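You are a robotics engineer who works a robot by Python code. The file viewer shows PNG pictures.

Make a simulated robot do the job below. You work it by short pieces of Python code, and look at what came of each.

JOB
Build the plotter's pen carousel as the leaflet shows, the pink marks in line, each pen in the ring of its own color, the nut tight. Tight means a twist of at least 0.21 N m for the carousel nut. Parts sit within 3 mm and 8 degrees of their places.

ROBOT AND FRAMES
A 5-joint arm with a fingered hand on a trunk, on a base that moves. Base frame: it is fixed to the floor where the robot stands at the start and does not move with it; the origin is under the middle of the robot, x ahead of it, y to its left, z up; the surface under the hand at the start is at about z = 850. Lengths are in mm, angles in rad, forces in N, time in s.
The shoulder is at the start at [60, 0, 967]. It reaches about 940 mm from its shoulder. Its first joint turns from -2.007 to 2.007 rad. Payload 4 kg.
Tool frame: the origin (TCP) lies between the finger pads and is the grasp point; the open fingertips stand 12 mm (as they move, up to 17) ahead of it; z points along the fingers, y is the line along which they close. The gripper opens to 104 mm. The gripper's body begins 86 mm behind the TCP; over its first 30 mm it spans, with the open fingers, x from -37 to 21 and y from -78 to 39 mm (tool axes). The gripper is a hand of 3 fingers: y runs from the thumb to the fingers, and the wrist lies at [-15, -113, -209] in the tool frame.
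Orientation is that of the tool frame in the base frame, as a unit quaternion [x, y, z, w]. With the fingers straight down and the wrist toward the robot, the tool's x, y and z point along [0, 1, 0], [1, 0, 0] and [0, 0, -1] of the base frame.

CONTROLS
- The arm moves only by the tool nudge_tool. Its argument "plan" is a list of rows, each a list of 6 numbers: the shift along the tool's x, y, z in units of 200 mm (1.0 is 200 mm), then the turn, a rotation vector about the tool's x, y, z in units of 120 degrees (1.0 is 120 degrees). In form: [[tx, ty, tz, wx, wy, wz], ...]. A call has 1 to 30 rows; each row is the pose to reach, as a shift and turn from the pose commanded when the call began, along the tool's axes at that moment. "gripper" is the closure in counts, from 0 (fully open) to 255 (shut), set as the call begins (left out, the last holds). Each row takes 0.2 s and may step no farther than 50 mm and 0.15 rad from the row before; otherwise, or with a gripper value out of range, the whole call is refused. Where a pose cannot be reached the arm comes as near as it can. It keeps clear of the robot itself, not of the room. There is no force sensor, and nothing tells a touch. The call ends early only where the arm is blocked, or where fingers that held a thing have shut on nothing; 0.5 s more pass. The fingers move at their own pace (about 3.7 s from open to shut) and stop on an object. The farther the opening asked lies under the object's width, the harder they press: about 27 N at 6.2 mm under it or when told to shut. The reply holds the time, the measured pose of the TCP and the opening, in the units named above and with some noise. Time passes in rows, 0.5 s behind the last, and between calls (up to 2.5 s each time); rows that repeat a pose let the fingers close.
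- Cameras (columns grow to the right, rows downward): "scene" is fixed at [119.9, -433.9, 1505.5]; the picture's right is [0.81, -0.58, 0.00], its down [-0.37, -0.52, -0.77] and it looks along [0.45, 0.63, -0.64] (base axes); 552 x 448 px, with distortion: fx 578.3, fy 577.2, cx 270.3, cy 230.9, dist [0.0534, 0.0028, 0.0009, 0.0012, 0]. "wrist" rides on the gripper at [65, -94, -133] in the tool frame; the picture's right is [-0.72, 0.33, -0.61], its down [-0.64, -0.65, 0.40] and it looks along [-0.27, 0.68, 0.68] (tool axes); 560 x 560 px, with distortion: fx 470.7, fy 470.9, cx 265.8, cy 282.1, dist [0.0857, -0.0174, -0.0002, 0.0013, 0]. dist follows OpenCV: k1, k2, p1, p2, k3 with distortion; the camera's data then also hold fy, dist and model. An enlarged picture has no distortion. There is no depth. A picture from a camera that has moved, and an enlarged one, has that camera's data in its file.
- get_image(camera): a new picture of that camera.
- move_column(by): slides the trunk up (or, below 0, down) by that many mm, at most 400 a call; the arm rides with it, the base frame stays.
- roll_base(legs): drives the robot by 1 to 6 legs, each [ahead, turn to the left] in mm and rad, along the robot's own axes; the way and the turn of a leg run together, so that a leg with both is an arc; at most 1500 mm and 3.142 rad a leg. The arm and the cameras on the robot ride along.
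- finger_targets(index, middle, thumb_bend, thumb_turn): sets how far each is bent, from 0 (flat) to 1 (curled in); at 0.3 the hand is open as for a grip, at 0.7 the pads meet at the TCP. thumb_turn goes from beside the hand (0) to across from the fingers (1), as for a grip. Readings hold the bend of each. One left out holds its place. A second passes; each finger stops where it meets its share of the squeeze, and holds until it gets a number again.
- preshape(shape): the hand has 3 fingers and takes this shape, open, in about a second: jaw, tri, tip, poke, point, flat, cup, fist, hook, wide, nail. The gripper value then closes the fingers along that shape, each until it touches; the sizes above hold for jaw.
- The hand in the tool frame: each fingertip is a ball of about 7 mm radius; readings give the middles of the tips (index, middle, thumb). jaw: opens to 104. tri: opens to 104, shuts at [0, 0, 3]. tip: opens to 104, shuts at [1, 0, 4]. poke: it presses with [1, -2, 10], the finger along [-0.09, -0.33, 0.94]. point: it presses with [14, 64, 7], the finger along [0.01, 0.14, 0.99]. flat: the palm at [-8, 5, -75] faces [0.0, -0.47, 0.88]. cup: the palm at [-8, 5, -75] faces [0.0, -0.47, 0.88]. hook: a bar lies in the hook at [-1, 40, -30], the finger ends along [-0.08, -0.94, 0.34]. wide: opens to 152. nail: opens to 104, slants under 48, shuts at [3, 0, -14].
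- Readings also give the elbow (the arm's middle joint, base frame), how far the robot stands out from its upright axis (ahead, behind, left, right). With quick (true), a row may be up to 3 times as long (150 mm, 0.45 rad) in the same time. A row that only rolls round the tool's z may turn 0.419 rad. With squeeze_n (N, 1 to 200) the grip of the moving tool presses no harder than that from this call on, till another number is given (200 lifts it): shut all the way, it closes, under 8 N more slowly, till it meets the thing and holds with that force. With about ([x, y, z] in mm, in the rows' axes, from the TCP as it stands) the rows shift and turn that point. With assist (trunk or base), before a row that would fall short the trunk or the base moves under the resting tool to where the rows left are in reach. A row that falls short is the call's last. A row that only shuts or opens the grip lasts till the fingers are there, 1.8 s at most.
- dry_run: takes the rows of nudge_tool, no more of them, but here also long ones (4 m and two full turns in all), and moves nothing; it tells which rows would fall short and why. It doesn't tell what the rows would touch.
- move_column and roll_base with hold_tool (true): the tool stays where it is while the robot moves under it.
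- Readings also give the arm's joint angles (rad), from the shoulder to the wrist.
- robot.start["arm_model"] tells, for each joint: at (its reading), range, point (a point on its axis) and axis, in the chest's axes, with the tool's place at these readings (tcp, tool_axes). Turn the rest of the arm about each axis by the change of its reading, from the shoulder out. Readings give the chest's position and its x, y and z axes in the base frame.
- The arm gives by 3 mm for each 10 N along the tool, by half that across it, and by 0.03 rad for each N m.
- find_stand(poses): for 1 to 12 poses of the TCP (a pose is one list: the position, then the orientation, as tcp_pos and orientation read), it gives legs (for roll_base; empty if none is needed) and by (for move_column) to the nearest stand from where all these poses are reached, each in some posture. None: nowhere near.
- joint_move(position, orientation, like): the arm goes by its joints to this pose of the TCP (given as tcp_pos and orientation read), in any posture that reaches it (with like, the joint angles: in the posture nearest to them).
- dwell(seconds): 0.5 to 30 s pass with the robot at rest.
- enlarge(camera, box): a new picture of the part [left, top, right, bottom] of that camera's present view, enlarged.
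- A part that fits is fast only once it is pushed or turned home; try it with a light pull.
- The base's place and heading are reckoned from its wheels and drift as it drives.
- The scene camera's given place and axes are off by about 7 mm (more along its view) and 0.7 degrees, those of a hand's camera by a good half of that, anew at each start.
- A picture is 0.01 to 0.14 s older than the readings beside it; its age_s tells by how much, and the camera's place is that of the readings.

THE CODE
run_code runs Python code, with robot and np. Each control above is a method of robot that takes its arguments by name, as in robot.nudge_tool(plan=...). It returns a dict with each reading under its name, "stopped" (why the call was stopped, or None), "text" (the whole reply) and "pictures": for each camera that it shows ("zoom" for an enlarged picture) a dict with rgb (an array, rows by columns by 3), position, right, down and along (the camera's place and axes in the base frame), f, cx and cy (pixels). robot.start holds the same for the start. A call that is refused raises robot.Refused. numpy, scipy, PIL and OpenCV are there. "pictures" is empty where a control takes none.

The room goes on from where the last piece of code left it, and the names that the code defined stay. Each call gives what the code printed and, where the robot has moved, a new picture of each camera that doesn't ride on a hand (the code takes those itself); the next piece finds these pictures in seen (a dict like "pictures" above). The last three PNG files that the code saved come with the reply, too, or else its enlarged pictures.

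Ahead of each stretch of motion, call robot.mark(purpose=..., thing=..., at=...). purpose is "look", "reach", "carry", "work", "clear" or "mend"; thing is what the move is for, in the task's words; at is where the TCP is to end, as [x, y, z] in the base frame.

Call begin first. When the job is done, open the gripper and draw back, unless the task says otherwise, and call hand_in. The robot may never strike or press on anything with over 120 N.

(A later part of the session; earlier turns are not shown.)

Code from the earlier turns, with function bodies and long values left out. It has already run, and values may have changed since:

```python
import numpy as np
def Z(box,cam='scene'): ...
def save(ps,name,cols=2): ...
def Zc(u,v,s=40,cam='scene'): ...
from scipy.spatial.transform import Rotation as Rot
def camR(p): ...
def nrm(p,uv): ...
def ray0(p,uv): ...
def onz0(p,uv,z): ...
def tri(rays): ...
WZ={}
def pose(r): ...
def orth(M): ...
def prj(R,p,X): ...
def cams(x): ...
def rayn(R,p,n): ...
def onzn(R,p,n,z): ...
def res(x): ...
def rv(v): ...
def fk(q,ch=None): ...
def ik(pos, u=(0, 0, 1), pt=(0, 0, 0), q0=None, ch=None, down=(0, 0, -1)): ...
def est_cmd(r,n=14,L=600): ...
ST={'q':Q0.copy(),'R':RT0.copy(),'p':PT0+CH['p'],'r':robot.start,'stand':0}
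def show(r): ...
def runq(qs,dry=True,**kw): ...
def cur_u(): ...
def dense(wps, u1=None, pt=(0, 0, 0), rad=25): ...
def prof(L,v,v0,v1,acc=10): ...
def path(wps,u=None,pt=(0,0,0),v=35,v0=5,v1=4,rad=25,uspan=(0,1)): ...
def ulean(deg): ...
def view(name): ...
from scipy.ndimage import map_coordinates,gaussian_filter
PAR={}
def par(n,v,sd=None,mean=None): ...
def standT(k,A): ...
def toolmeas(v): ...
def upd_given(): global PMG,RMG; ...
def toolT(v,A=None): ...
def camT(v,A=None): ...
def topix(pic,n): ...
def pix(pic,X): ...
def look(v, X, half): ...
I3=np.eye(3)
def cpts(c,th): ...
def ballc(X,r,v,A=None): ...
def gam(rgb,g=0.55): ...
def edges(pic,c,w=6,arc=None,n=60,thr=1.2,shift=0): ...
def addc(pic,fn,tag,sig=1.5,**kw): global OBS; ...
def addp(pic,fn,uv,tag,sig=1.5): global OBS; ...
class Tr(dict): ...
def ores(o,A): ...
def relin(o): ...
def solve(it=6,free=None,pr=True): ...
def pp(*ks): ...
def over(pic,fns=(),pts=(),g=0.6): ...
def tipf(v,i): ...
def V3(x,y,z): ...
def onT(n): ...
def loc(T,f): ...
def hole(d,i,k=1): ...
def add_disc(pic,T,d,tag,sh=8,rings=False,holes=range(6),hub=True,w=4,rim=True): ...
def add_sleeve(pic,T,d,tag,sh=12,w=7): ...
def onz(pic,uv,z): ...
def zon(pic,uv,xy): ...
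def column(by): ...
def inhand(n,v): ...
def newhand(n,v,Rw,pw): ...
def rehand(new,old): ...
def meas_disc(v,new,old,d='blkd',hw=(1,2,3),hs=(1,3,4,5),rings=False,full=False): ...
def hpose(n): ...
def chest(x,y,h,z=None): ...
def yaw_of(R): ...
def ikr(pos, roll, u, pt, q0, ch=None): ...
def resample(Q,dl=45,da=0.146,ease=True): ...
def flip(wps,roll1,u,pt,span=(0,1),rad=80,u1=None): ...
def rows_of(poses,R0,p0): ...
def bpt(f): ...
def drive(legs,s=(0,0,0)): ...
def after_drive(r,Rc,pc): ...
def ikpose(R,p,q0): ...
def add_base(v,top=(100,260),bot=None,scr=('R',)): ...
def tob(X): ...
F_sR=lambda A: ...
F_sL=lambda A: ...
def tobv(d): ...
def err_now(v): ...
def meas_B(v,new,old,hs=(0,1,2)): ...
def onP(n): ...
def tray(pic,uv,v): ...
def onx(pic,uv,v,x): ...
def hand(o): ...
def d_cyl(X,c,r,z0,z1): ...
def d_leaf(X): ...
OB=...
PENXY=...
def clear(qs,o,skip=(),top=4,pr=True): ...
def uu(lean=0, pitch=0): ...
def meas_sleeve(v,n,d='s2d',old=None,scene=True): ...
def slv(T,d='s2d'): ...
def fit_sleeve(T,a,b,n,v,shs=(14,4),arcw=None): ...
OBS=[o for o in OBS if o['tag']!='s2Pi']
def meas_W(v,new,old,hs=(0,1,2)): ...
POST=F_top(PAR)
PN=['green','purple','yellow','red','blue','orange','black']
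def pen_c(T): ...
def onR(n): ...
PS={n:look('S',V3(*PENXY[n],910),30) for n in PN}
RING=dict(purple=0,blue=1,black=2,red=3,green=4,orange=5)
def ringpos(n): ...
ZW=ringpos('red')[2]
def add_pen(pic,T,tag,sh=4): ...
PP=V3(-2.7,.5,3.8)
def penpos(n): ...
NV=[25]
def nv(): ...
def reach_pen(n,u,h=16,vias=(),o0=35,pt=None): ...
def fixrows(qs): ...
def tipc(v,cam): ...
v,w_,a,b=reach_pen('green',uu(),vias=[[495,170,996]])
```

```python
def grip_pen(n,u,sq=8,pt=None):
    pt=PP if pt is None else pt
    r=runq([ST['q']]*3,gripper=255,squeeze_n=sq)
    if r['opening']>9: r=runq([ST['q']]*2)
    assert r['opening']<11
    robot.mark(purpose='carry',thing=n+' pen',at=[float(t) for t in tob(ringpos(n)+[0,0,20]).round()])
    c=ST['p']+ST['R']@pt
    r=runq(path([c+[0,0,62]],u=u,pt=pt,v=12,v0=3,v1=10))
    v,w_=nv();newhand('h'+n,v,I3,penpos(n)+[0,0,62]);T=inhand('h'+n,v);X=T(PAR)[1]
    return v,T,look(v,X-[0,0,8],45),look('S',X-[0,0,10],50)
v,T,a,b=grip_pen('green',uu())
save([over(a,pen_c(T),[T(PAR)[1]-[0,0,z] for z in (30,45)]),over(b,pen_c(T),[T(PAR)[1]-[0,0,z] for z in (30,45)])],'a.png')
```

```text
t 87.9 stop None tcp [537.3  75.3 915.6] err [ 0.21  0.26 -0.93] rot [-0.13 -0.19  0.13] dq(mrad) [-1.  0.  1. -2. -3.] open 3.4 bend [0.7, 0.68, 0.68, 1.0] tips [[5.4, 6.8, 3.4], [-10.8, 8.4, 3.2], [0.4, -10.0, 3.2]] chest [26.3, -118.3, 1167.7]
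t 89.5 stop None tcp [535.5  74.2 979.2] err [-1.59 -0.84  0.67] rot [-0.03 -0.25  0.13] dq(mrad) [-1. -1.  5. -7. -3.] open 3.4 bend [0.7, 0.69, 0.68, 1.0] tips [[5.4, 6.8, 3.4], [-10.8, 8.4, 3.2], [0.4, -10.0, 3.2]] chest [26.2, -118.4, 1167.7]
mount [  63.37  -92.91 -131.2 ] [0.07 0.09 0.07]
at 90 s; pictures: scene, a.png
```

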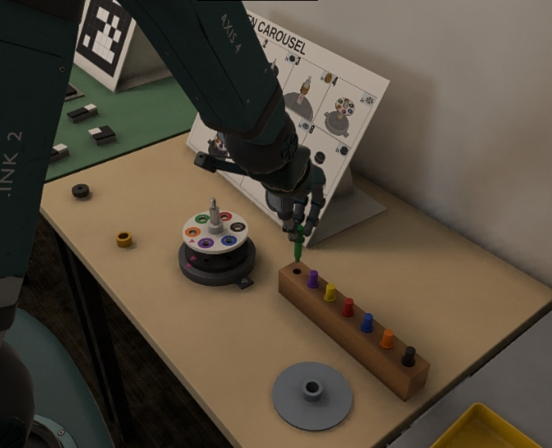

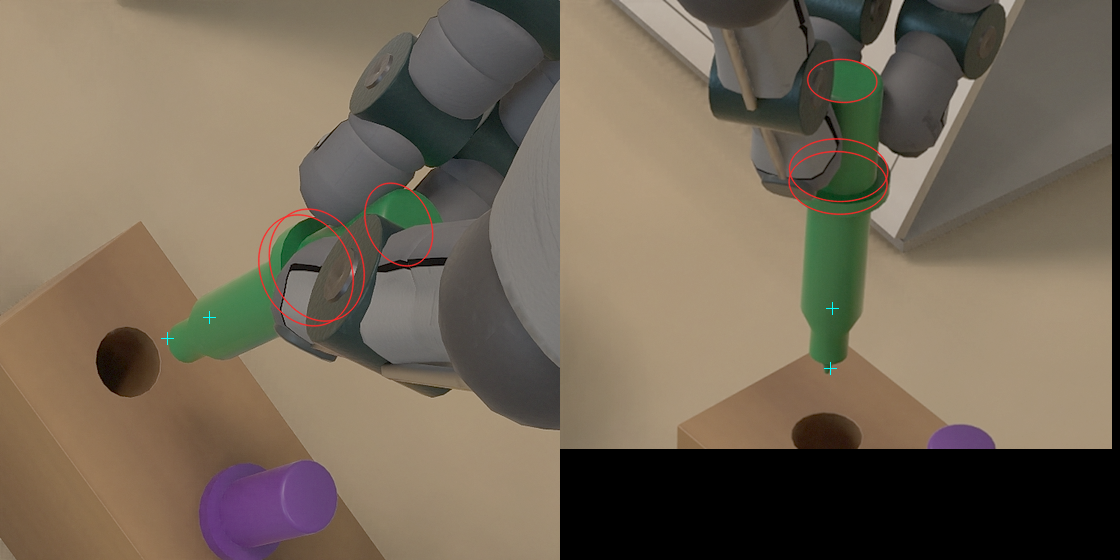

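```python
par('pen2',[5.9,42,3.5],[.5,3,.5])
def addl(pic,fn,z0,z1,tag,sides=(1,-1),w=8,n=12,thr=1.5,sig=1.5):
    global OBS
    OBS=[o for o in OBS if not(o['tag']==tag and o['v']==pic['v'])]
    C,ax,r=fn(PAR);R,p=camT(pic['v']);m=np.cross(C-p,ax);m/=np.linalg.norm(m);im=gaussian_filter(gam(pic['rgb']),(0.9,0.9,0));E=[];Sd=[]
    im=im/(im.sum(2,keepdims=True)+30)*600*pic.get('chroma',0)+im*(1-pic.get('chroma',0))
    def samp(Q): return np.stack([map_coordinates(im[...,k],[Q[...,1],Q[...,0]],order=1,mode='nearest') for k in range(3)],-1)
    for s in sides:
        U=pix(pic,C+s*r*m+np.outer(np.linspace(z0,z1,n),ax));t=U[-1]-U[0];t/=np.linalg.norm(t);N=np.array([t[1],-t[0]]);o=np.arange(-w,w+.01,.25)
        Q=U[:,None]+N*o[None,:,None];G=gaussian_filter(np.linalg.norm(samp(Q+.7*N)-samp(Q-.7*N),axis=-1)/1.4,(0,2));k=G.argmax(1);ok=(G.max(1)>thr)&(k>0)&(k<len(o)-1)
        E+=list((U+N*o[k][:,None])[ok]);Sd+=[s]*int(ok.sum())
    if len(E)<4: print('few',tag,pic['v']);return
    pic.setdefault('marks',{})[tag]=(np.array(E),None)
    OBS.append(dict(t='l',v=pic['v'],fn=fn,n=nrm(pic,E),side=np.array(Sd),sig=max(sig/pic['f'],2e-4*sig),tag=tag,f=pic['f']))
def pen_ax(T,k): return lambda A:(lambda t:(t[1],t[0][:,2],A['pen2'][k]))(T(A))
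def nibc(T): return loc(T,lambda A:(0,0,-A['pen2'][1],A['pen2'][2]))
def fit_pen(T,a,b,n,v,ws=(18,6,3),za=(-29,-17),zb=(-27,-10),nib=True,top=True,extra=()):
    t,c,b_=pen_c(T)
    for w_ in ws:
        if za: addl(a,pen_ax(T,0),*za,n+'L',w=w_)
        if zb: addl(b,pen_ax(T,0),*zb,n+'L',w=w_)
        if w_<10:
            for pic in (a,b):
                if nib: addc(pic,nibc(T),n+'N',w=w_+2,arc=(-70,70),n=14)
                if top: addc(pic,t,n+'T',w=w_,arc=(110,230) if pic is b else (190,270),n=14)
            addc(b,b_,n+'C',w=w_,arc=(20,90),n=10)
        solve(it=4,free=[n,'d_'+v]+list(extra),pr=False)
    R,p=T(PAR);Rh,ph=hpose(n);print('collar',p,'axis',np.degrees(R[:2,2]),'nib',nibc(T)(PAR)[0],'in tool: grip',ph+Rh[:,2]*16,'u',-Rh[:,2],'err',err_now(v))
fit_pen(T,a,b,'hgreen',v,extra=['pen2']);pp('pen2','hgreen')
def lowpos(n): return loc(onP('blkP'),hole('blkd',RING[n]))(PAR)[0]
for n in RING: print(n,ringpos(n),lowpos(n)-ringpos(n))
save([over(a),over(b)],'a.png')
```

```text
few hgreenN S
few hgreenT w27
few hgreenN S
collar [535.26  67.41 960.04] axis [ 1.38 -0.62] nib [534.26  67.86 918.33] in tool: grip [-3.71  0.2   2.69] u [ 0.02 -0.02  1.  ] err [-0.81 -1.25  0.19]
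pen2 [5.6443, 41.7222, 4.2535] +- [0.041, 1.252, 0.442]
hgreen [0.0183, 0.0191, 0.0, -3.382, -0.1385, 18.6848] +- [0.01, 0.007, 0.1, 0.327, 0.508, 0.756]
purple [449.08 188.77 914.57] [ -0.92   0.86 -36.44]
blue [481.47 173.11 914.57] [ -1.34  -0.15 -36.44]
black [511.23 193.33 914.57] [ -0.67  -1.02 -36.44]
red [508.6  229.21 914.57] [  0.41  -0.88 -36.44]
green [476.21 244.87 914.57] [  0.84   0.13 -36.44]
orange [446.45 224.65 914.57] [  0.17   1.   -36.44]
at 90 s; pictures: a.png
```

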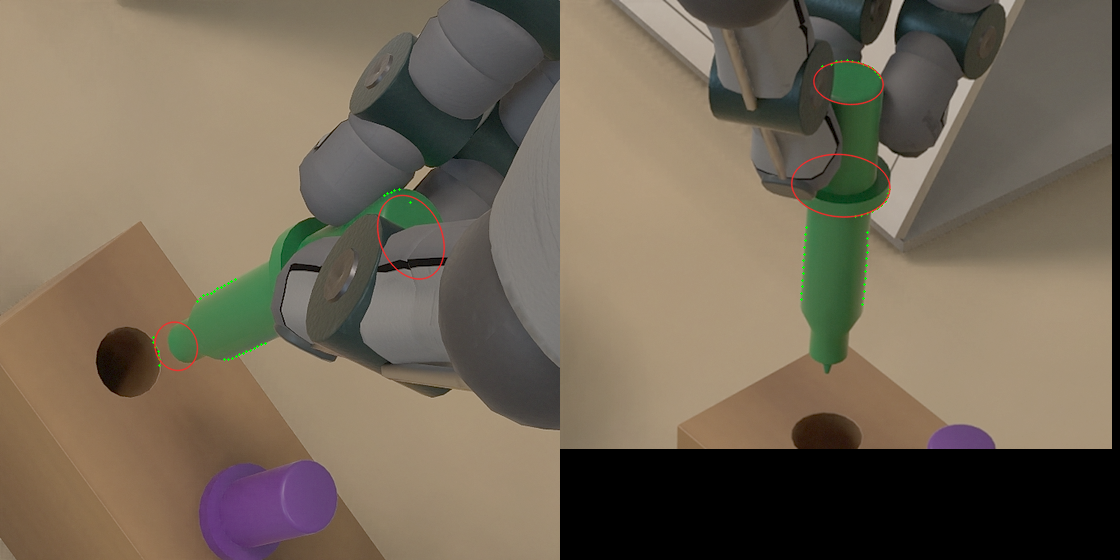

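```python
par('pen2',[5.65,39.5,3.5],[.3,1.5,.15]);a.pop('marks');b.pop('marks');OBS=[o for o in OBS if not o['tag'].startswith('hgreen')]
fit_pen(T,a,b,'hgreen',v,ws=(5,5,3),extra=['pen2']);pp('pen2')
ims=[over(a),over(b)]
def pen_clear(qs,Rh,ph,skip=()):
    Rb,pb_=standT(ST['stand'],PAR);out=[]
    for i,q in enumerate(qs):
        R,p=fk(q);zs=np.array([-45,-38,-28,-15,0,12,20]);rs=np.array([1,3.5,5.7,5.7,9,6,6]);X=((ph+np.outer(zs,Rh[:,2]))@R.T+p)@Rb.T+pb_
        for k,f in OB.items():
            if k not in skip: out.append((round(float((f(X)-rs).min()),1),k,i))
    return sorted(out)[:3]
def carry_pen(n,h,vias,zc=37,off=(0,0,0)):
    Rh,ph=hpose(h);u=-Rh[:,2];G=ringpos(n)*.5+lowpos(n)*.5+off;G[2]=ZW;OB.pop('pen_'+n,None)
    qs=path([tob(x) for x in vias]+[tob(G+[0,0,72]),tob(G+[0,0,52])],u=u,pt=ph,v=34,v0=10,v1=5,rad=25,uspan=(0.05,.8))
    for z in (47,42,zc+1,zc): qs.append(ik(tob(G+[0,0,z]),u,ph,qs[-1]))
    qs=fixrows(qs);L=clear(qs,4,skip=['table']);M=pen_clear(qs,Rh,ph,skip=['white']);print(len(qs),M);assert L[0][1][0]>1 and M[0][0]>4
    runq(qs);v,w_=nv();rehand(h+v,h);T=inhand(h+v,v);X=T(PAR)[1]
    a=look(v,X-[0,0,18],55);b=look('S',X-[0,0,12],52);return v,h+v,T,a,b,u,ph
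v,h,T,a,b,u,ph=carry_pen('green','hgreen',[[530,160,985],[515,240,987]])
save(ims+[over(a,pen_c(T)+[loc(onP('whtP'),hole('whtd',i,6)) for i in range(6)]),over(b,pen_c(T))],'a.png')
```

```text
few hgreenT w27
collar [535.33  67.51 959.83] axis [1.99 0.14] nib [533.96  67.41 920.71] in tool: grip [-3.5   1.03  2.3 ] u [ 0.01 -0.04  1.  ] err [-1.26 -1.43 -0.42]
pen2 [5.657, 39.1417, 3.5062] +- [0.039, 0.257, 0.113]
[('post', (17.5, 'tIP', 12)), ('white', (35.2, 'ttip', 12)), ('pen_purple', (63.4, 'mtip', 0)), ('rack', (74.4, 'itip', 0))]
13 [(19.1, 'post', 10), (19.1, 'post', 11), (19.1, 'post', 12)]
t 92.4 stop None tcp [475.7 249.4 969.6] err [ 0.63 -0.37 -0.19] rot [ 0.17 -0.11  0.05] dq(mrad) [ 0. -2.  1. -4.  2.] open 3.4 bend [0.7, 0.69, 0.68, 1.0] tips [[5.4, 6.8, 3.4], [-10.8, 8.4, 3.2], [0.4, -10.0, 3.2]] chest [26.4, -118.2, 1167.7]
mount [  66.02  -93.8  -132.47] [0.06 0.12 0.17]
at 92 s; pictures: scene, a.png
```

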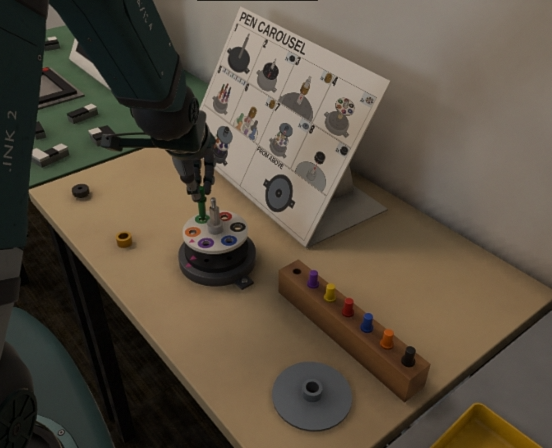

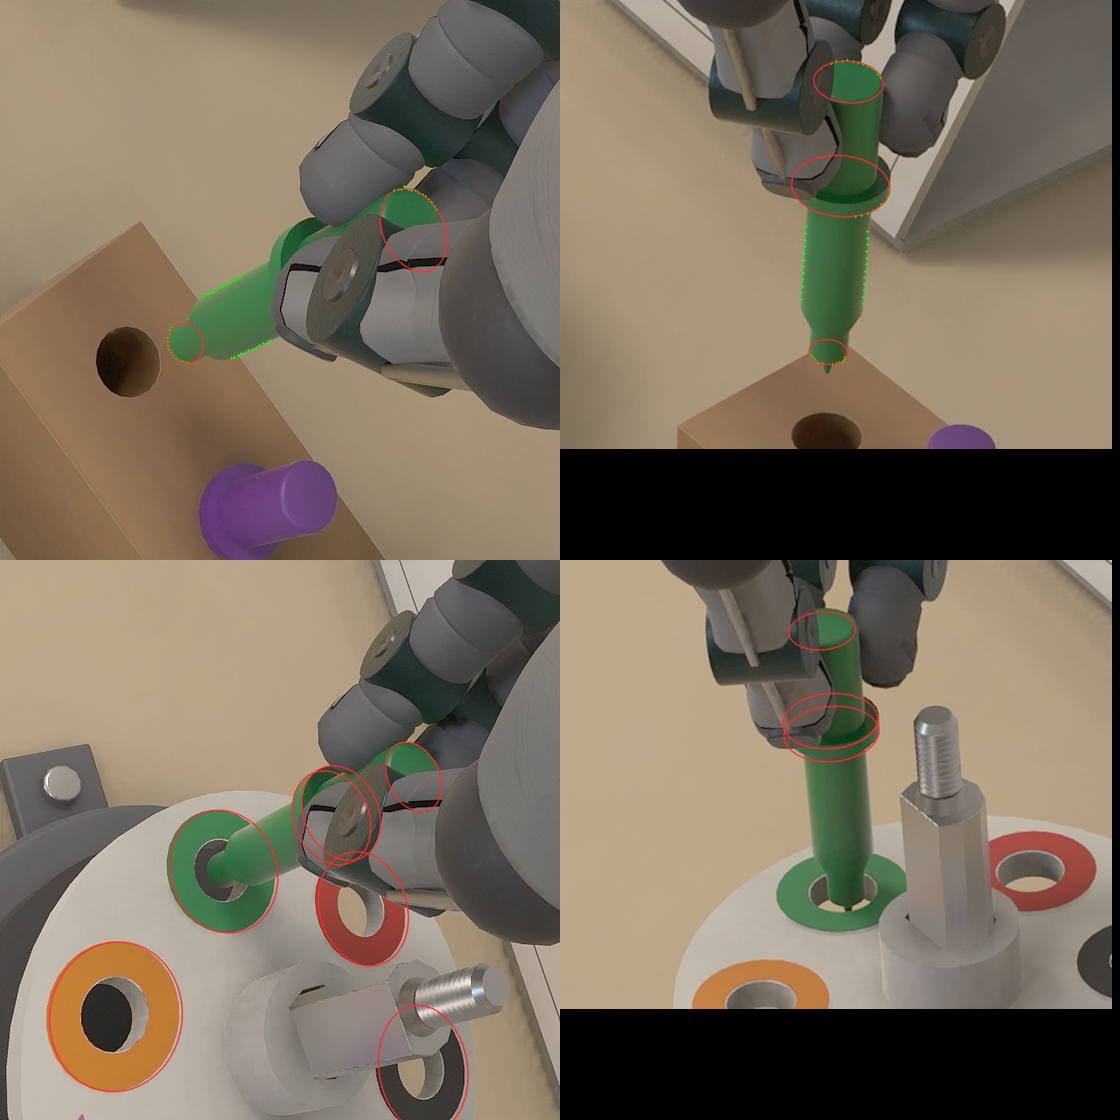

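```python
WP='whtP'
def at_ring(n,v,h,T,a,b,rings=(5,),za=(-26,-17),zb=(-24,-10),top=True):
    add_disc(a,onP(WP),'whtd',WP,8,holes=rings,hub=False,rim=False,rings=True);solve(it=3,free=['d_'+v],pr=False)
    fit_pen(T,a,b,h,v,ws=(8,4,3),za=za,zb=zb,nib=False,top=top)
    N=nibc(T)(PAR)[0];print('nib-ring',N-ringpos(n),'nib-low',N-lowpos(n));return N
def insert_pen(n,N,u,ph,zend=0.3,k=.7):
    tgt=ringpos(n)*.3+lowpos(n)*.7;e=N-tgt;c=ST['p']+ST['R']@ph;zc=N[2]+PAR['pen2'][1]-ZW
    c1=c-k*tobv([e[0],e[1],0])
    qs=path([c1+[0,0,-5],c1+[0,0,zend-zc]],u=u,pt=ph,v=5,v0=3,v1=1.5,rad=1);clear(qs,4,skip=['table'])
    runq(qs);return nv()
N=at_ring('green',v,h,T,a,b)
v,w_=insert_pen('green',N,u,ph)
def check_in(n,v,h0,rings=(5,),za=None,zb=(8,20)):
    h=h0+v;rehand(h,h0);T=inhand(h,v);X=ringpos(n);a=look(v,X+[0,0,5],55);b=look('S',X+[0,0,8],35)
    add_disc(a,onP(WP),'whtd',WP+'x',10,holes=rings,hub=False,rim=False,rings=True);solve(it=3,free=['d_'+v],pr=False)
    global OBS
    OBS=[o for o in OBS if not o['tag'].startswith(WP+'x')]
    print('collar-ring if unslipped',T(PAR)[1]-X,err_now(v));Ts=lambda A:(I3,X)
    save([over(a,pen_c(T)),over(b,pen_c(Ts))],'a.png');return a,b
a,b=check_in('green',v,h)
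```

```text
collar [476.89 244.63 952.33] axis [-0.1  -0.37] nib [476.96 244.88 913.19] in tool: grip [-3.42  0.86  1.97] u [ 0.01 -0.03  1.  ] err [ 0.43 -0.34  0.44]
nib-ring [ 0.75  0.01 -1.38] nib-low [-0.09 -0.12 35.05]
[('white', (6.5, 'ttip', 7)), ('post', (12.3, 'tIP', 7)), ('base', (43.1, 'ttip', 7)), ('rack', (106.8, 'thenar', 7))]
t 94.3 stop None tcp [475.4 249.7 932.2] err [ 0.44 -0.13 -0.12] rot [ 0.17 -0.11  0.04] dq(mrad) [ 0. -2.  2. -5.  2.] open 3.4 bend [0.7, 0.69, 0.68, 1.0] tips [[5.4, 6.8, 3.4], [-10.8, 8.4, 3.2], [0.4, -10.0, 3.2]] chest [26.4, -118.2, 1167.7]
mount [  64.8   -92.51 -131.7 ] [-0.01 -0.01  0.14]
collar-ring if unslipped [ 0.59  0.18 -0.28] [ 0.43  0.03 -0.13]
at 94 s; pictures: scene, a.png
```

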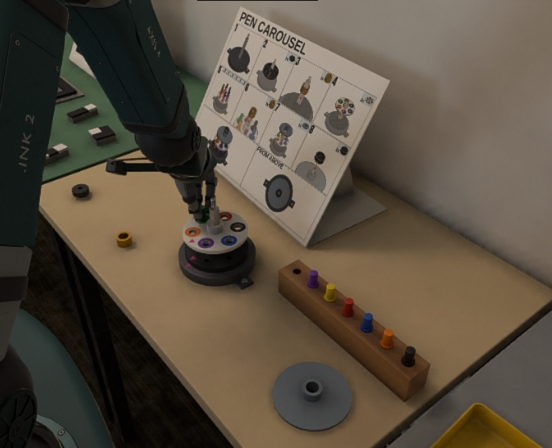

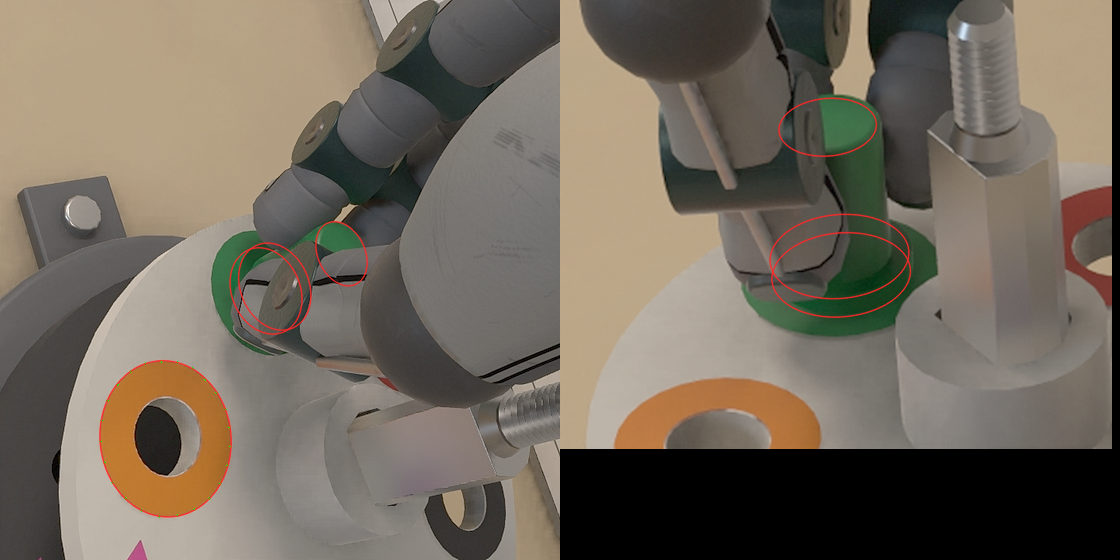

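```python
def release_pen(n,u,g=196,ztop=975,o=24,wait=3,side=(0,0,0)):
    c=ST['p']+ST['R']@PP
    qs=[ST['q']]*wait+path([c+[0,0,14],V3(c[0],c[1],ztop)+side],u=u,pt=PP,v=22,v0=5,v1=16,rad=10)
    robot.mark(purpose='clear',thing=n+' pen',at=[float(t) for t in fk(qs[-1])[1].round()])
    clear(qs,o,skip=['table']);runq(qs,gripper=g)
    OB['in_'+n]=(lambda c:lambda X:np.minimum(d_cyl(X,c,6,850,ZW+23.3),d_cyl(X,c,9,850,ZW+3)))(ringpos(n))
PP=V3(-3,.5,3.6)
release_pen('green',u,ztop=985)
UP=uu(31,0)
v,w_,a,b=reach_pen('purple',UP,h=15,vias=[[485,225,1000],[510,130,995]])
c=look('S',V3(*POST[:2],910),72)
save([over(a,pen_c(onR('purple'))),over(b,pen_c(onR('purple'))+tipc(v,'S')),over(c,pen_c(lambda A:(I3,ringpos('green')))+[loc(onP('whtP'),hole('whtd',i,6)) for i in range(3)])],'a.png',3)
```

```text
[('white', (6.5, 'ttip', 2)), ('post', (13.0, 'tIP', 0)), ('base', (43.0, 'ttip', 0)), ('rack', (106.2, 'thenar', 0))]
t 96.9 stop None tcp [474.3 249.4 988.4] err [-0.66 -0.42 -0.14] rot [ 0.17 -0.11  0.04] dq(mrad) [-1. -1.  1. -3.  2.] open 23.5 bend [0.61, 0.61, 0.61, 1.0] tips [[5.8, 18.8, 4.2], [-11.5, 19.1, 4.3], [-0.2, -20.4, 2.9]] chest [26.2, -118.4, 1167.7]
[('pen_purple', (5.7, 'itip', 12)), ('pen_yellow', (12.5, 'ttip', 10)), ('post', (16.5, 'ttip', 0)), ('pen_red', (44.2, 'ttip', 12))]
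t 99.9 stop None tcp [536.4  39.  913.4] err [-0.02  0.22  0.13] rot [ 0.1   0.1  -0.23] dq(mrad) [-0. -2.  2.  1.  5.] open 23.5 bend [0.61, 0.61, 0.61, 1.0] tips [[5.8, 18.8, 4.2], [-11.5, 19.1, 4.3], [-0.2, -20.4, 2.9]] chest [26.4, -118.2, 1167.7]
mount [  63.56  -94.14 -131.22] [-0.02  0.05  0.02]
pen in tool [-2.53  0.56  3.48] err [ 0.36 -0.3   0.14]
at 100 s; pictures: scene, a.png
```

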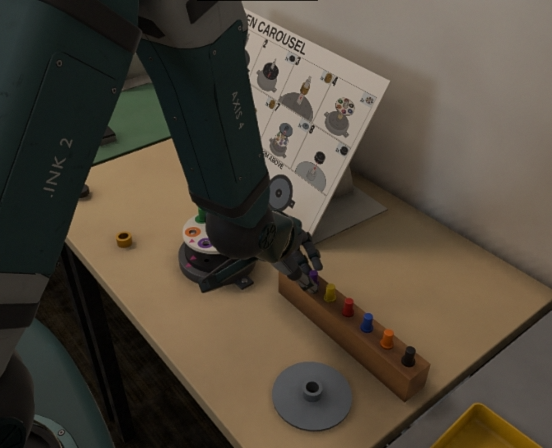

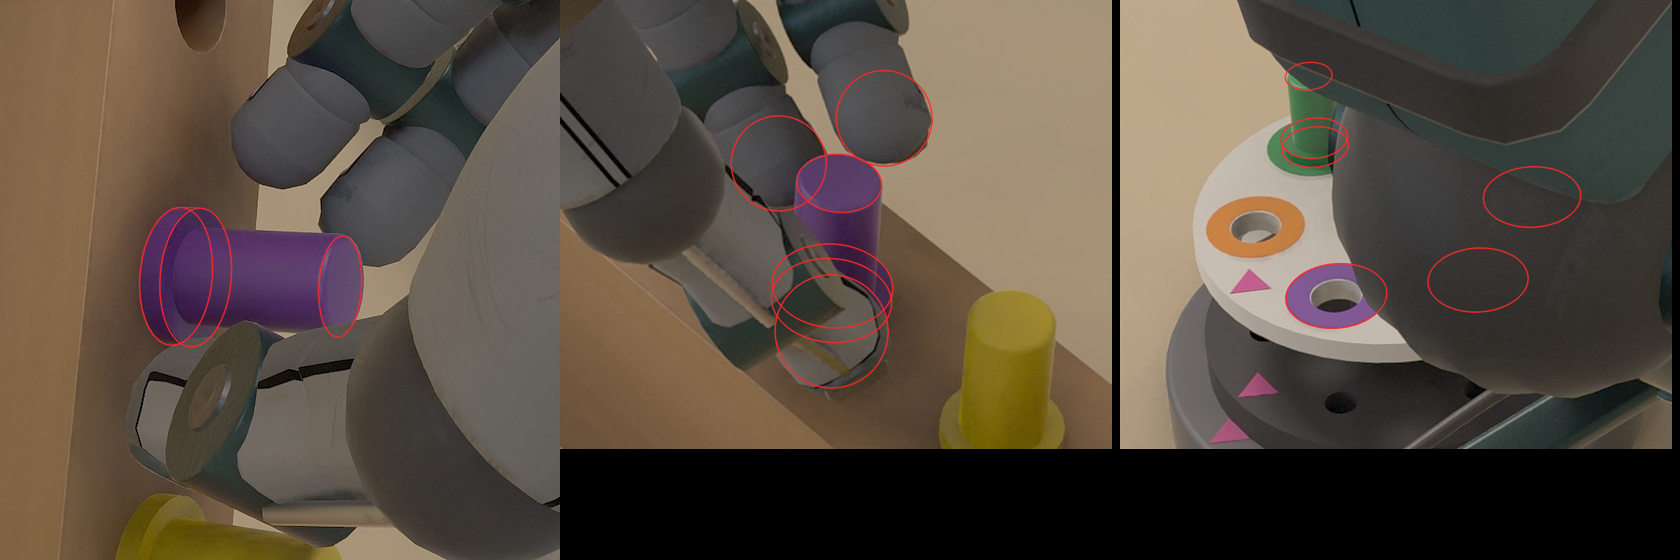

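```python
v,T,a,b=grip_pen('purple',UP)
save([over(a,pen_c(T)+[nibc(T)]),over(b,pen_c(T)+[nibc(T)])],'a.png')
```

```text
t 101.7 stop None tcp [536.1  39.2 913.5] err [-0.32  0.42  0.23] rot [ 0.1   0.1  -0.23] dq(mrad) [-0. -2.  2.  3.  7.] open 4.7 bend [0.69, 0.68, 0.68, 1.0] tips [[6.1, 9.8, 4.1], [-11.5, 9.9, 3.9], [1.3, -10.8, 2.7]] chest [26.3, -118.3, 1167.7]
t 103.4 stop None tcp [534.6  39.7 974.7] err [-1.82  0.92 -0.57] rot [ 0.1   0.1  -0.23] dq(mrad) [-0. -2.  3. -1.  5.] open 4.5 bend [0.69, 0.68, 0.68, 1.0] tips [[6.1, 9.8, 4.1], [-11.5, 9.9, 3.9], [1.3, -10.8, 2.7]] chest [26.5, -118.2, 1167.7]
mount [  63.16  -94.72 -131.1 ] [-0.09  0.13  0.07]
at 103 s; pictures: scene, a.png
```

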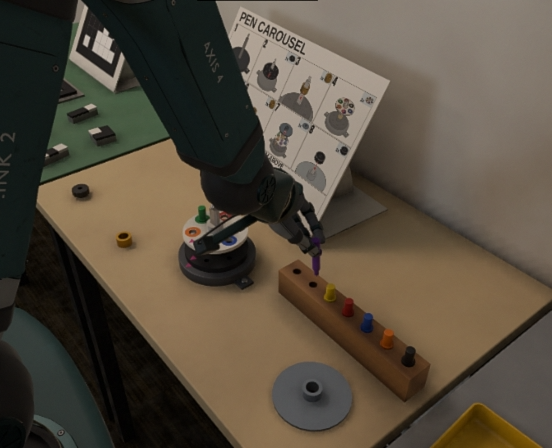

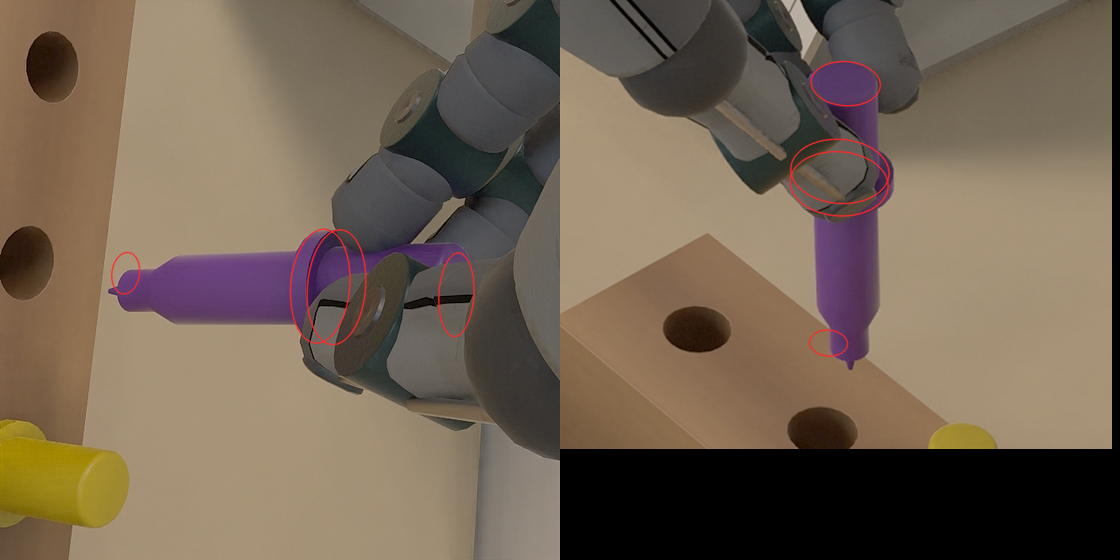

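```python
fit_pen(T,a,b,'hpurple',v,ws=(22,8,5,3),za=(-26,-4))
Rh,ph=hpose('hpurple');u=-Rh[:,2]
for z in (0,5,10,20,40):
    q=ik(tob(ringpos('purple')+[0,0,z]),u,ph,ST['q']);print(z,q,clear([q],6,pr=False,top=2),clear([q],16,pr=False,top=3))
save([over(a),over(b)],'a.png')
```

```text
collar [538.76  32.71 958.46] axis [-2.3  3.8] nib [540.34  30.11 919.43] in tool: grip [-3.88  1.66  2.6 ] u [ 0.45 -0.03  0.89] err [-0.77 -0.53 -0.63]
0 [-0.79  0.49  2.35 -0.51 -0.67] [('post', (1.7, 'mDIP', 0)), ('white', (3.6, 'itip', 0))] [('post', (0.8, 'mDIP', 0)), ('white', (2.9, 'mtip', 0)), ('in_green', (20.1, 'mmid', 0))]
5 [-0.79  0.48  2.35 -0.49 -0.67] [('post', (1.7, 'mDIP', 0)), ('white', (8.6, 'itip', 0))] [('post', (0.8, 'mDIP', 0)), ('white', (6.2, 'mtip', 0)), ('in_green', (21.7, 'mDIP', 0))]
10 [-0.79  0.46  2.36 -0.48 -0.67] [('post', (1.7, 'mDIP', 0)), ('white', (12.6, 'mtip', 0))] [('post', (0.8, 'mDIP', 0)), ('white', (10.2, 'mtip', 0)), ('in_green', (23.4, 'mDIP', 0))]
20 [-0.79  0.43  2.36 -0.45 -0.67] [('post', (3.2, 'mDIP', 0)), ('white', (20.8, 'mtip', 0))] [('post', (2.8, 'mDIP', 0)), ('white', (19.3, 'mtip', 0)), ('in_green', (28.6, 'mDIP', 0))]
40 [-0.79  0.37  2.36 -0.39 -0.67] [('post', (7.2, 'mDIP', 0)), ('white', (36.9, 'itip', 0))] [('post', (6.7, 'mDIP', 0)), ('white', (35.6, 'itip', 0)), ('in_green', (43.5, 'mDIP', 0))]
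at 103 s; pictures: a.png
```

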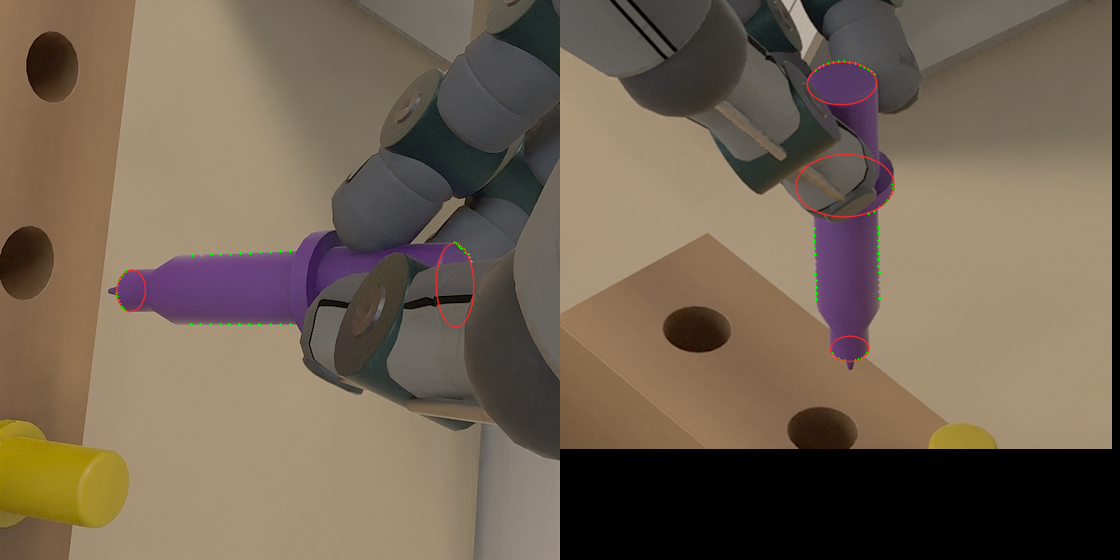

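```python
v,h,T,a,b,u,ph=carry_pen('purple','hpurple',[[490,110,982]])
N=at_ring('purple',v,h,T,a,b,rings=(5,),za=(-24,-4),zb=(-24,-10))
save([over(a),over(b)],'a.png')
```

```text
[('post', (6.9, 'mDIP', 11)), ('white', (34.9, 'itip', 11)), ('in_green', (44.6, 'mDIP', 11)), ('pen_yellow', (60.3, 'ttip', 0))]
12 [(19.2, 'post', 9), (19.2, 'post', 10), (19.2, 'post', 11)]
t 106.0 stop None tcp [446.3 191.5 969.6] err [ 0.77 -0.44  1.52] rot [ 0.23 -0.11 -0.03] dq(mrad) [-0. -1.  1. -4. -0.] open 4.2 bend [0.69, 0.68, 0.68, 1.0] tips [[6.1, 9.8, 4.1], [-11.5, 9.9, 3.9], [1.3, -10.8, 2.7]] chest [26.4, -118.2, 1167.7]
mount [  65.45  -95.   -130.85] [ 0.12 -0.12 -0.  ]
collar [449.82 188.47 952.76] axis [-2.4  -0.37] nib [451.46 188.72 913.65] in tool: grip [-4.04  1.41  2.43] u [ 0.42 -0.02  0.91] err [ 0.55 -0.57  0.95]
nib-ring [ 2.37 -0.05 -0.92] nib-low [ 3.29 -0.91 35.52]
at 106 s; pictures: scene, a.png
```

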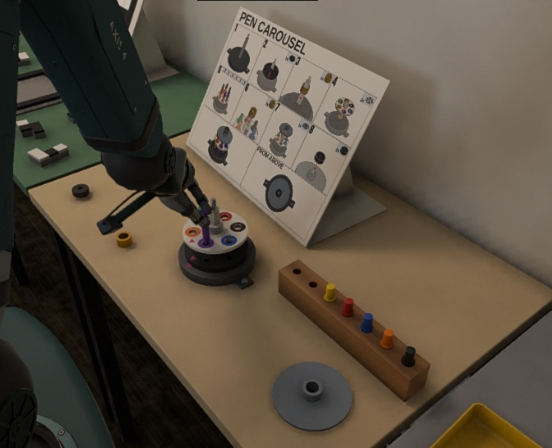

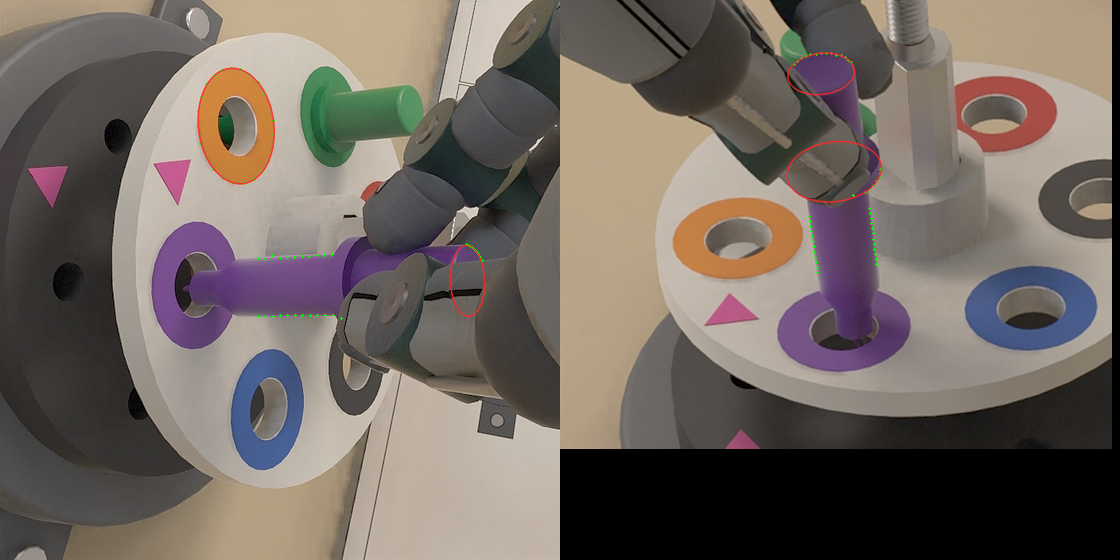

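```python
FD=V3(np.cos(PAR['base'][2]),np.sin(PAR['base'][2]),0)
OB['post']=lambda X:np.minimum(np.maximum(d_cyl(X,POST,8,850,956.5),(X-POST)@FD-4.9),d_cyl(X,POST,4,850,975.6))
def insert2(n,v,h,zend=0.2,du=(0,0,0),k=.7,tiltk=.5):
    Rh,ph=hpose(h);u=-Rh[:,2]+np.array(du,float);u/=np.linalg.norm(u);grip=ph+Rh[:,2]*16;ph=grip+u*16
    d=lowpos(n)-ringpos(n);dn=V3(d[0]*tiltk,d[1]*tiltk,d[2]);dn/=np.linalg.norm(dn)
    G=tob(ringpos(n)+V3(d[0],d[1],0)*(0.9-tiltk))-k*err_now(v);z0=(ST['p']+ST['R']@ph-G)[2];qs=[];q=ST['q']
    zs=z0-prof(z0-zend,5,2,1.5,acc=1.5)
    for z in zs: q=ik(G+[0,0,z],u,ph,q,down=tobv(dn));qs.append(q)
    clear(qs,5,skip=['table']);runq(qs);return nv()[0],u,ph
v,u,ph=insert2('purple',v,h,du=(-.008,0,0))
a,b=check_in('purple',v,h)
c=look(v,lowpos('purple')+[0,0,8],30);d=look('S',lowpos('purple')+[0,0,8],35)
save([over(a),over(b,pen_c(lambda A:(I3,ringpos('purple')))),over(c),over(d)],'a.png')
```

```text
[('white', (3.3, 'itip', 8)), ('post', (3.9, 'mDIP', 3)), ('in_green', (24.1, 'mmid', 8)), ('base', (39.9, 'itip', 8))]
t 108.1 stop None tcp [445.7 191.9 931.1] err [ 0.2  -0.68  0.4 ] rot [-0.02 -0.07  0.1 ] dq(mrad) [ 0. -3.  3. -1. -2.] open 4.2 bend [0.69, 0.68, 0.68, 1.0] tips [[6.1, 9.8, 4.1], [-11.5, 9.9, 3.9], [1.3, -10.8, 2.7]] chest [26.5, -118.1, 1167.7]
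mount [  65.18  -93.31 -131.84] [0.03 0.03 0.09]
collar-ring if unslipped [-0.37 -0.29 -0.28] [ 0.47 -1.07  0.18]
at 108 s; pictures: scene, a.png
```

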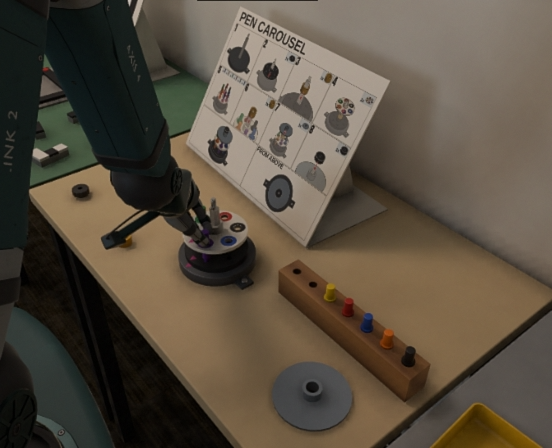

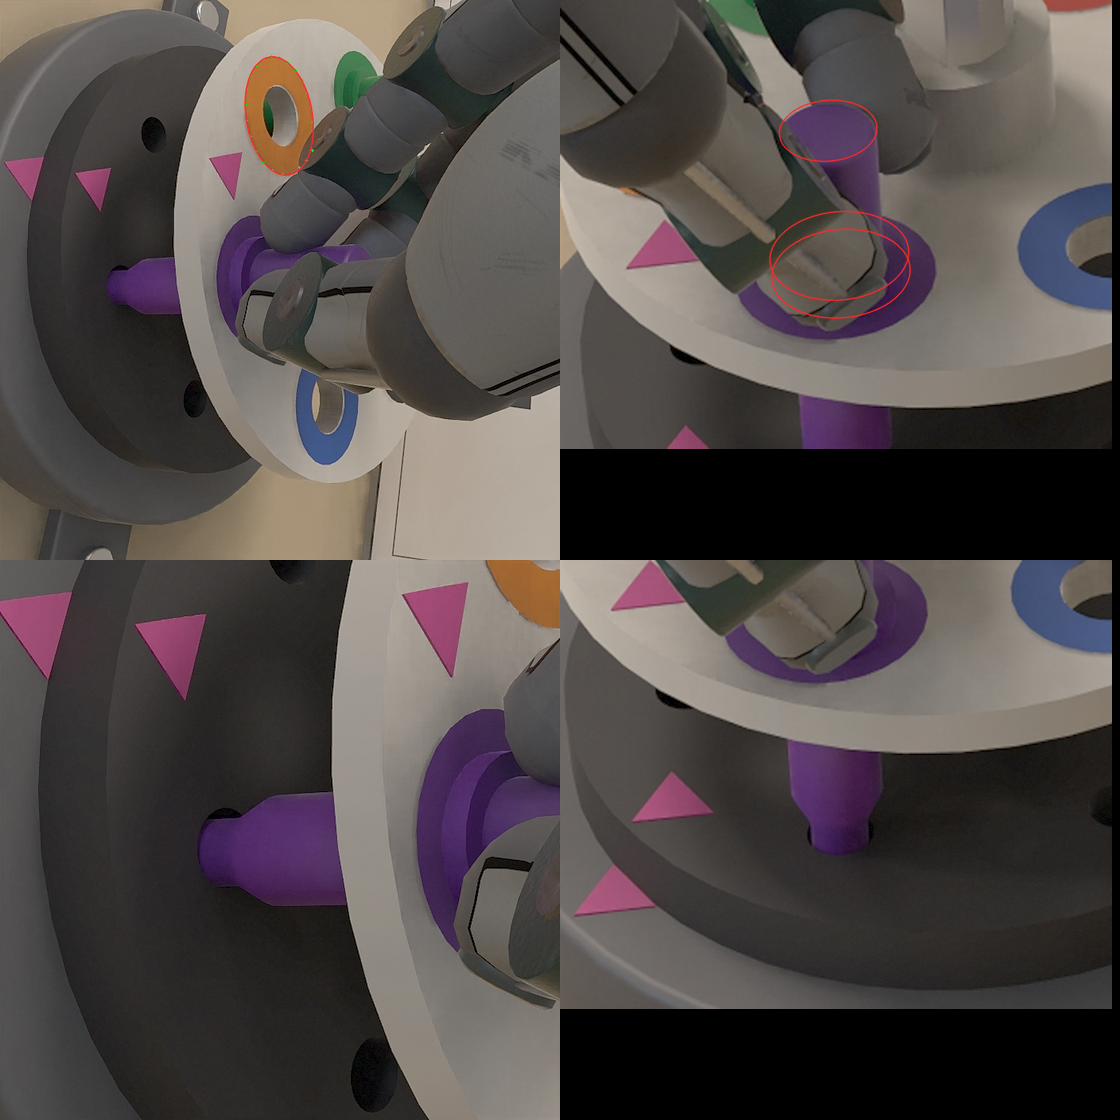

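```python
release_pen('purple',u,g=205,ztop=972,o=20,side=(-5,-4,0))
UR=uu(-4,-16)
v,w_,a,b=reach_pen('red',UR,h=15,vias=[[440,135,985]])
c=look('S',V3(*POST[:2],910),72)
save([over(a,pen_c(onR('red'))),over(b,pen_c(onR('red'))+tipc(v,'S')),over(c,pen_c(lambda A:(I3,ringpos('green')))[:1]+pen_c(lambda A:(I3,ringpos('purple')))[:1]+[loc(onP('whtP'),hole('whtd',i,6)) for i in (1,2,3,5)])],'a.png',3)
```

```text
[('post', (0.7, 'mDIP', 2)), ('white', (0.9, 'mtip', 0)), ('in_green', (17.0, 'mmid', 0)), ('base', (40.3, 'itip', 0))]
t 110.4 stop None tcp [440.  187.9 974.7] err [-0.45 -0.62  0.66] rot [ 0.34  0.04 -0.15] dq(mrad) [-0. -6.  1.  2.  5.] open 19.5 bend [0.62, 0.62, 0.63, 1.0] tips [[5.7, 17.4, 4.3], [-12.2, 16.8, 3.3], [-0.2, -18.9, 3.1]] chest [26.3, -118.3, 1167.7]
[('pen_red', (4.7, 'mtip', 18)), ('post', (13.4, 'mDIP', 0)), ('pen_blue', (16.3, 'mtip', 18)), ('pen_yellow', (18.6, 'itip', 18))]
t 114.6 stop None tcp [544.5 -31.4 917.1] err [-0.3   1.23  1.57] rot [-0.01  0.18  0.09] dq(mrad) [-2. -2. -2.  2.  1.] open 23.0 bend [0.61, 0.61, 0.61, 1.0] tips [[4.8, 18.6, 4.2], [-10.5, 19.3, 3.5], [0.1, -20.4, 3.3]] chest [26.4, -118.4, 1167.7]
mount [  64.19  -92.98 -130.78] [-0.14 -0.08  0.08]
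pen in tool [-3.66  0.71  4.4 ] err [0.04 0.61 0.87]
at 115 s; pictures: scene, a.png
```

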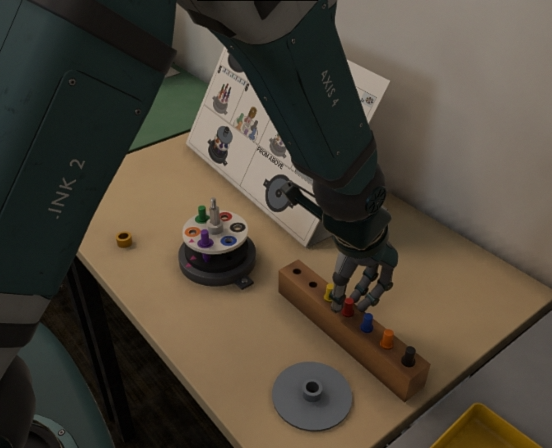

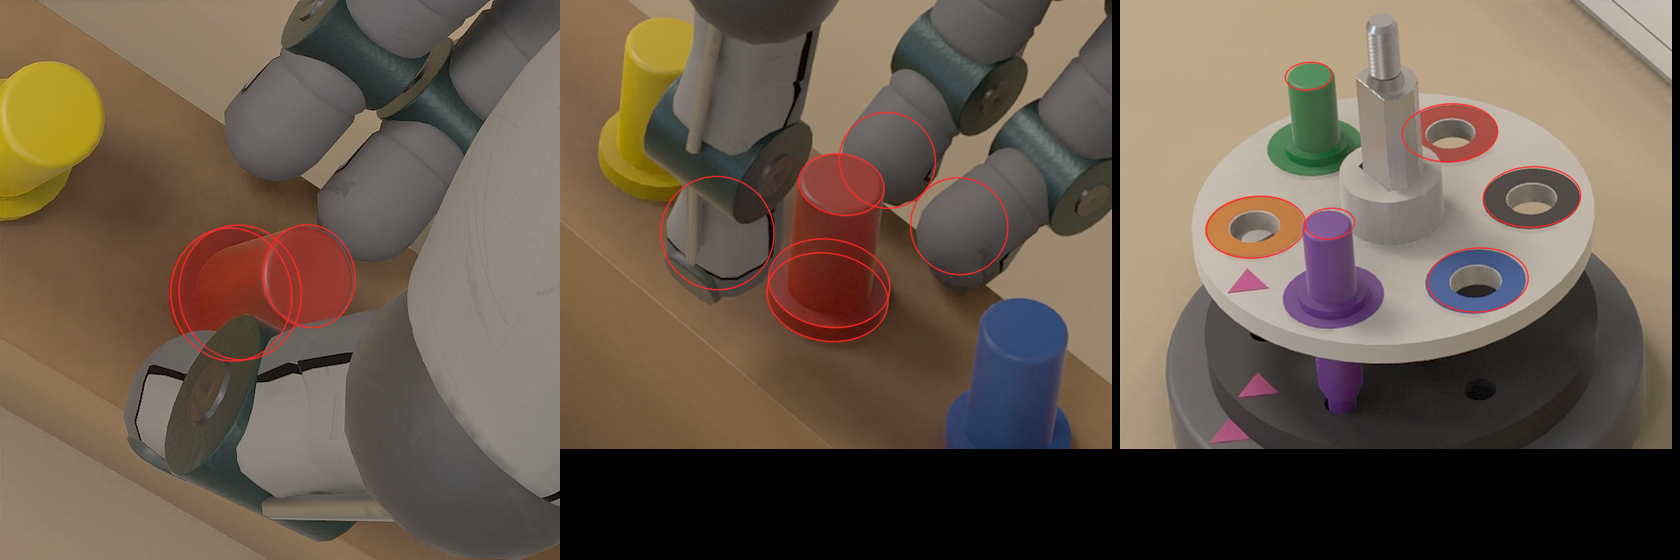

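```python
def remeasure_white(c,holes):
    global WP
    old=PAR[WP].copy();WP='whtP%d'%NV[0];par(WP,old,[.6,.6,.1,.05])
    add_disc(c,onP(WP),'whtd',WP,3,holes=holes,hub=False,rim=False,rings=True);solve(free=[WP],pr=False);print(PAR[WP][:3],np.degrees(PAR[WP][3]))
def ringpos(n): return loc(onP(WP),hole('whtd',RING[n]))(PAR)[0]
remeasure_white(c,(1,2,3,5))
v,T,a,b=grip_pen('red',UR)
fit_pen(T,a,b,'hred',v,ws=(22,8,5,3),za=(-27,-18))
save([over(a),over(b)],'a.png')
Rh,ph=hpose('hred');u=-Rh[:,2]
for z in (0,5,10,20,40):
    q=ik(tob(ringpos('red')+[0,0,z]),u,ph,ST['q']);print(z,q,clear([q],5,pr=False,top=2),clear([q],16,pr=False,top=3))
```

```text
[-0.51  0.02 56.92] 183.45882746905392
t 116.5 stop None tcp [544.9 -31.9 917.5] err [0.1  0.73 1.97] rot [0.07 0.1  0.07] dq(mrad) [-2. -2. -2.  2. -1.] open 2.4 bend [0.7, 0.67, 0.68, 1.0] tips [[6.9, 6.6, 4.2], [-11.3, 9.1, 4.9], [1.2, -9.3, 2.7]] chest [26.5, -118.4, 1167.7]
t 118.2 stop None tcp [544.9 -32.5 977. ] err [ 0.1   0.13 -0.53] rot [0.07 0.1  0.07] dq(mrad) [-2. -3.  3. -1.  1.] open 2.0 bend [0.7, 0.68, 0.69, 1.0] tips [[6.2, 7.6, 3.3], [-12.6, 9.0, 4.9], [1.2, -9.3, 2.7]] chest [26.5, -118.3, 1167.7]
mount [  65.87  -93.78 -133.03] [-0.05 -0.1   0.1 ]
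few hredL w35
few hredN w35
few hredN S
few hredC S
few hredL w35
few hredN w35
few hredN S
few hredC S
few hredL w35
few hredT w35
few hredN S
few hredT S
collar [530.76 -40.72 916.27] axis [ 2.97 -2.06] nib [528.72 -39.32 877.21] in tool: grip [-8.69  1.68 46.17] u [-0.04  0.22  0.97] err [ 0.66 -0.31  0.05]
0 [-0.72  0.59  1.77  0.37  0.09] [('post', (21.2, 'ttip', 0)), ('in_green', (36.3, 'ttip', 0))] [('post', (17.1, 'ttip', 0)), ('in_green', (36.4, 'ttip', 0)), ('white', (43.3, 'ttip', 0))]
5 [-0.72  0.58  1.77  0.38  0.09] [('post', (22.4, 'ttip', 0)), ('in_green', (40.6, 'ttip', 0))] [('post', (18.2, 'ttip', 0)), ('in_green', (40.9, 'ttip', 0)), ('white', (48.1, 'ttip', 0))]
10 [-0.72  0.57  1.77  0.39  0.09] [('post', (23.7, 'ttip', 0)), ('in_green', (45.1, 'ttip', 0))] [('post', (19.9, 'ttip', 0)), ('in_green', (45.5, 'ttip', 0)), ('white', (52.9, 'ttip', 0))]
20 [-0.72  0.55  1.76  0.41  0.09] [('post', (28.2, 'ttip', 0)), ('in_green', (54.3, 'ttip', 0))] [('post', (25.3, 'ttip', 0)), ('in_green', (54.8, 'ttip', 0)), ('white', (62.6, 'ttip', 0))]
40 [-0.72  0.52  1.75  0.45  0.09] [('post', (42.2, 'ttip', 0)), ('in_green', (72.7, 'itip', 0))] [('post', (40.7, 'ttip', 0)), ('in_green', (73.9, 'itip', 0)), ('white', (82.1, 'ttip', 0))]
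at 118 s; pictures: scene, a.png
```

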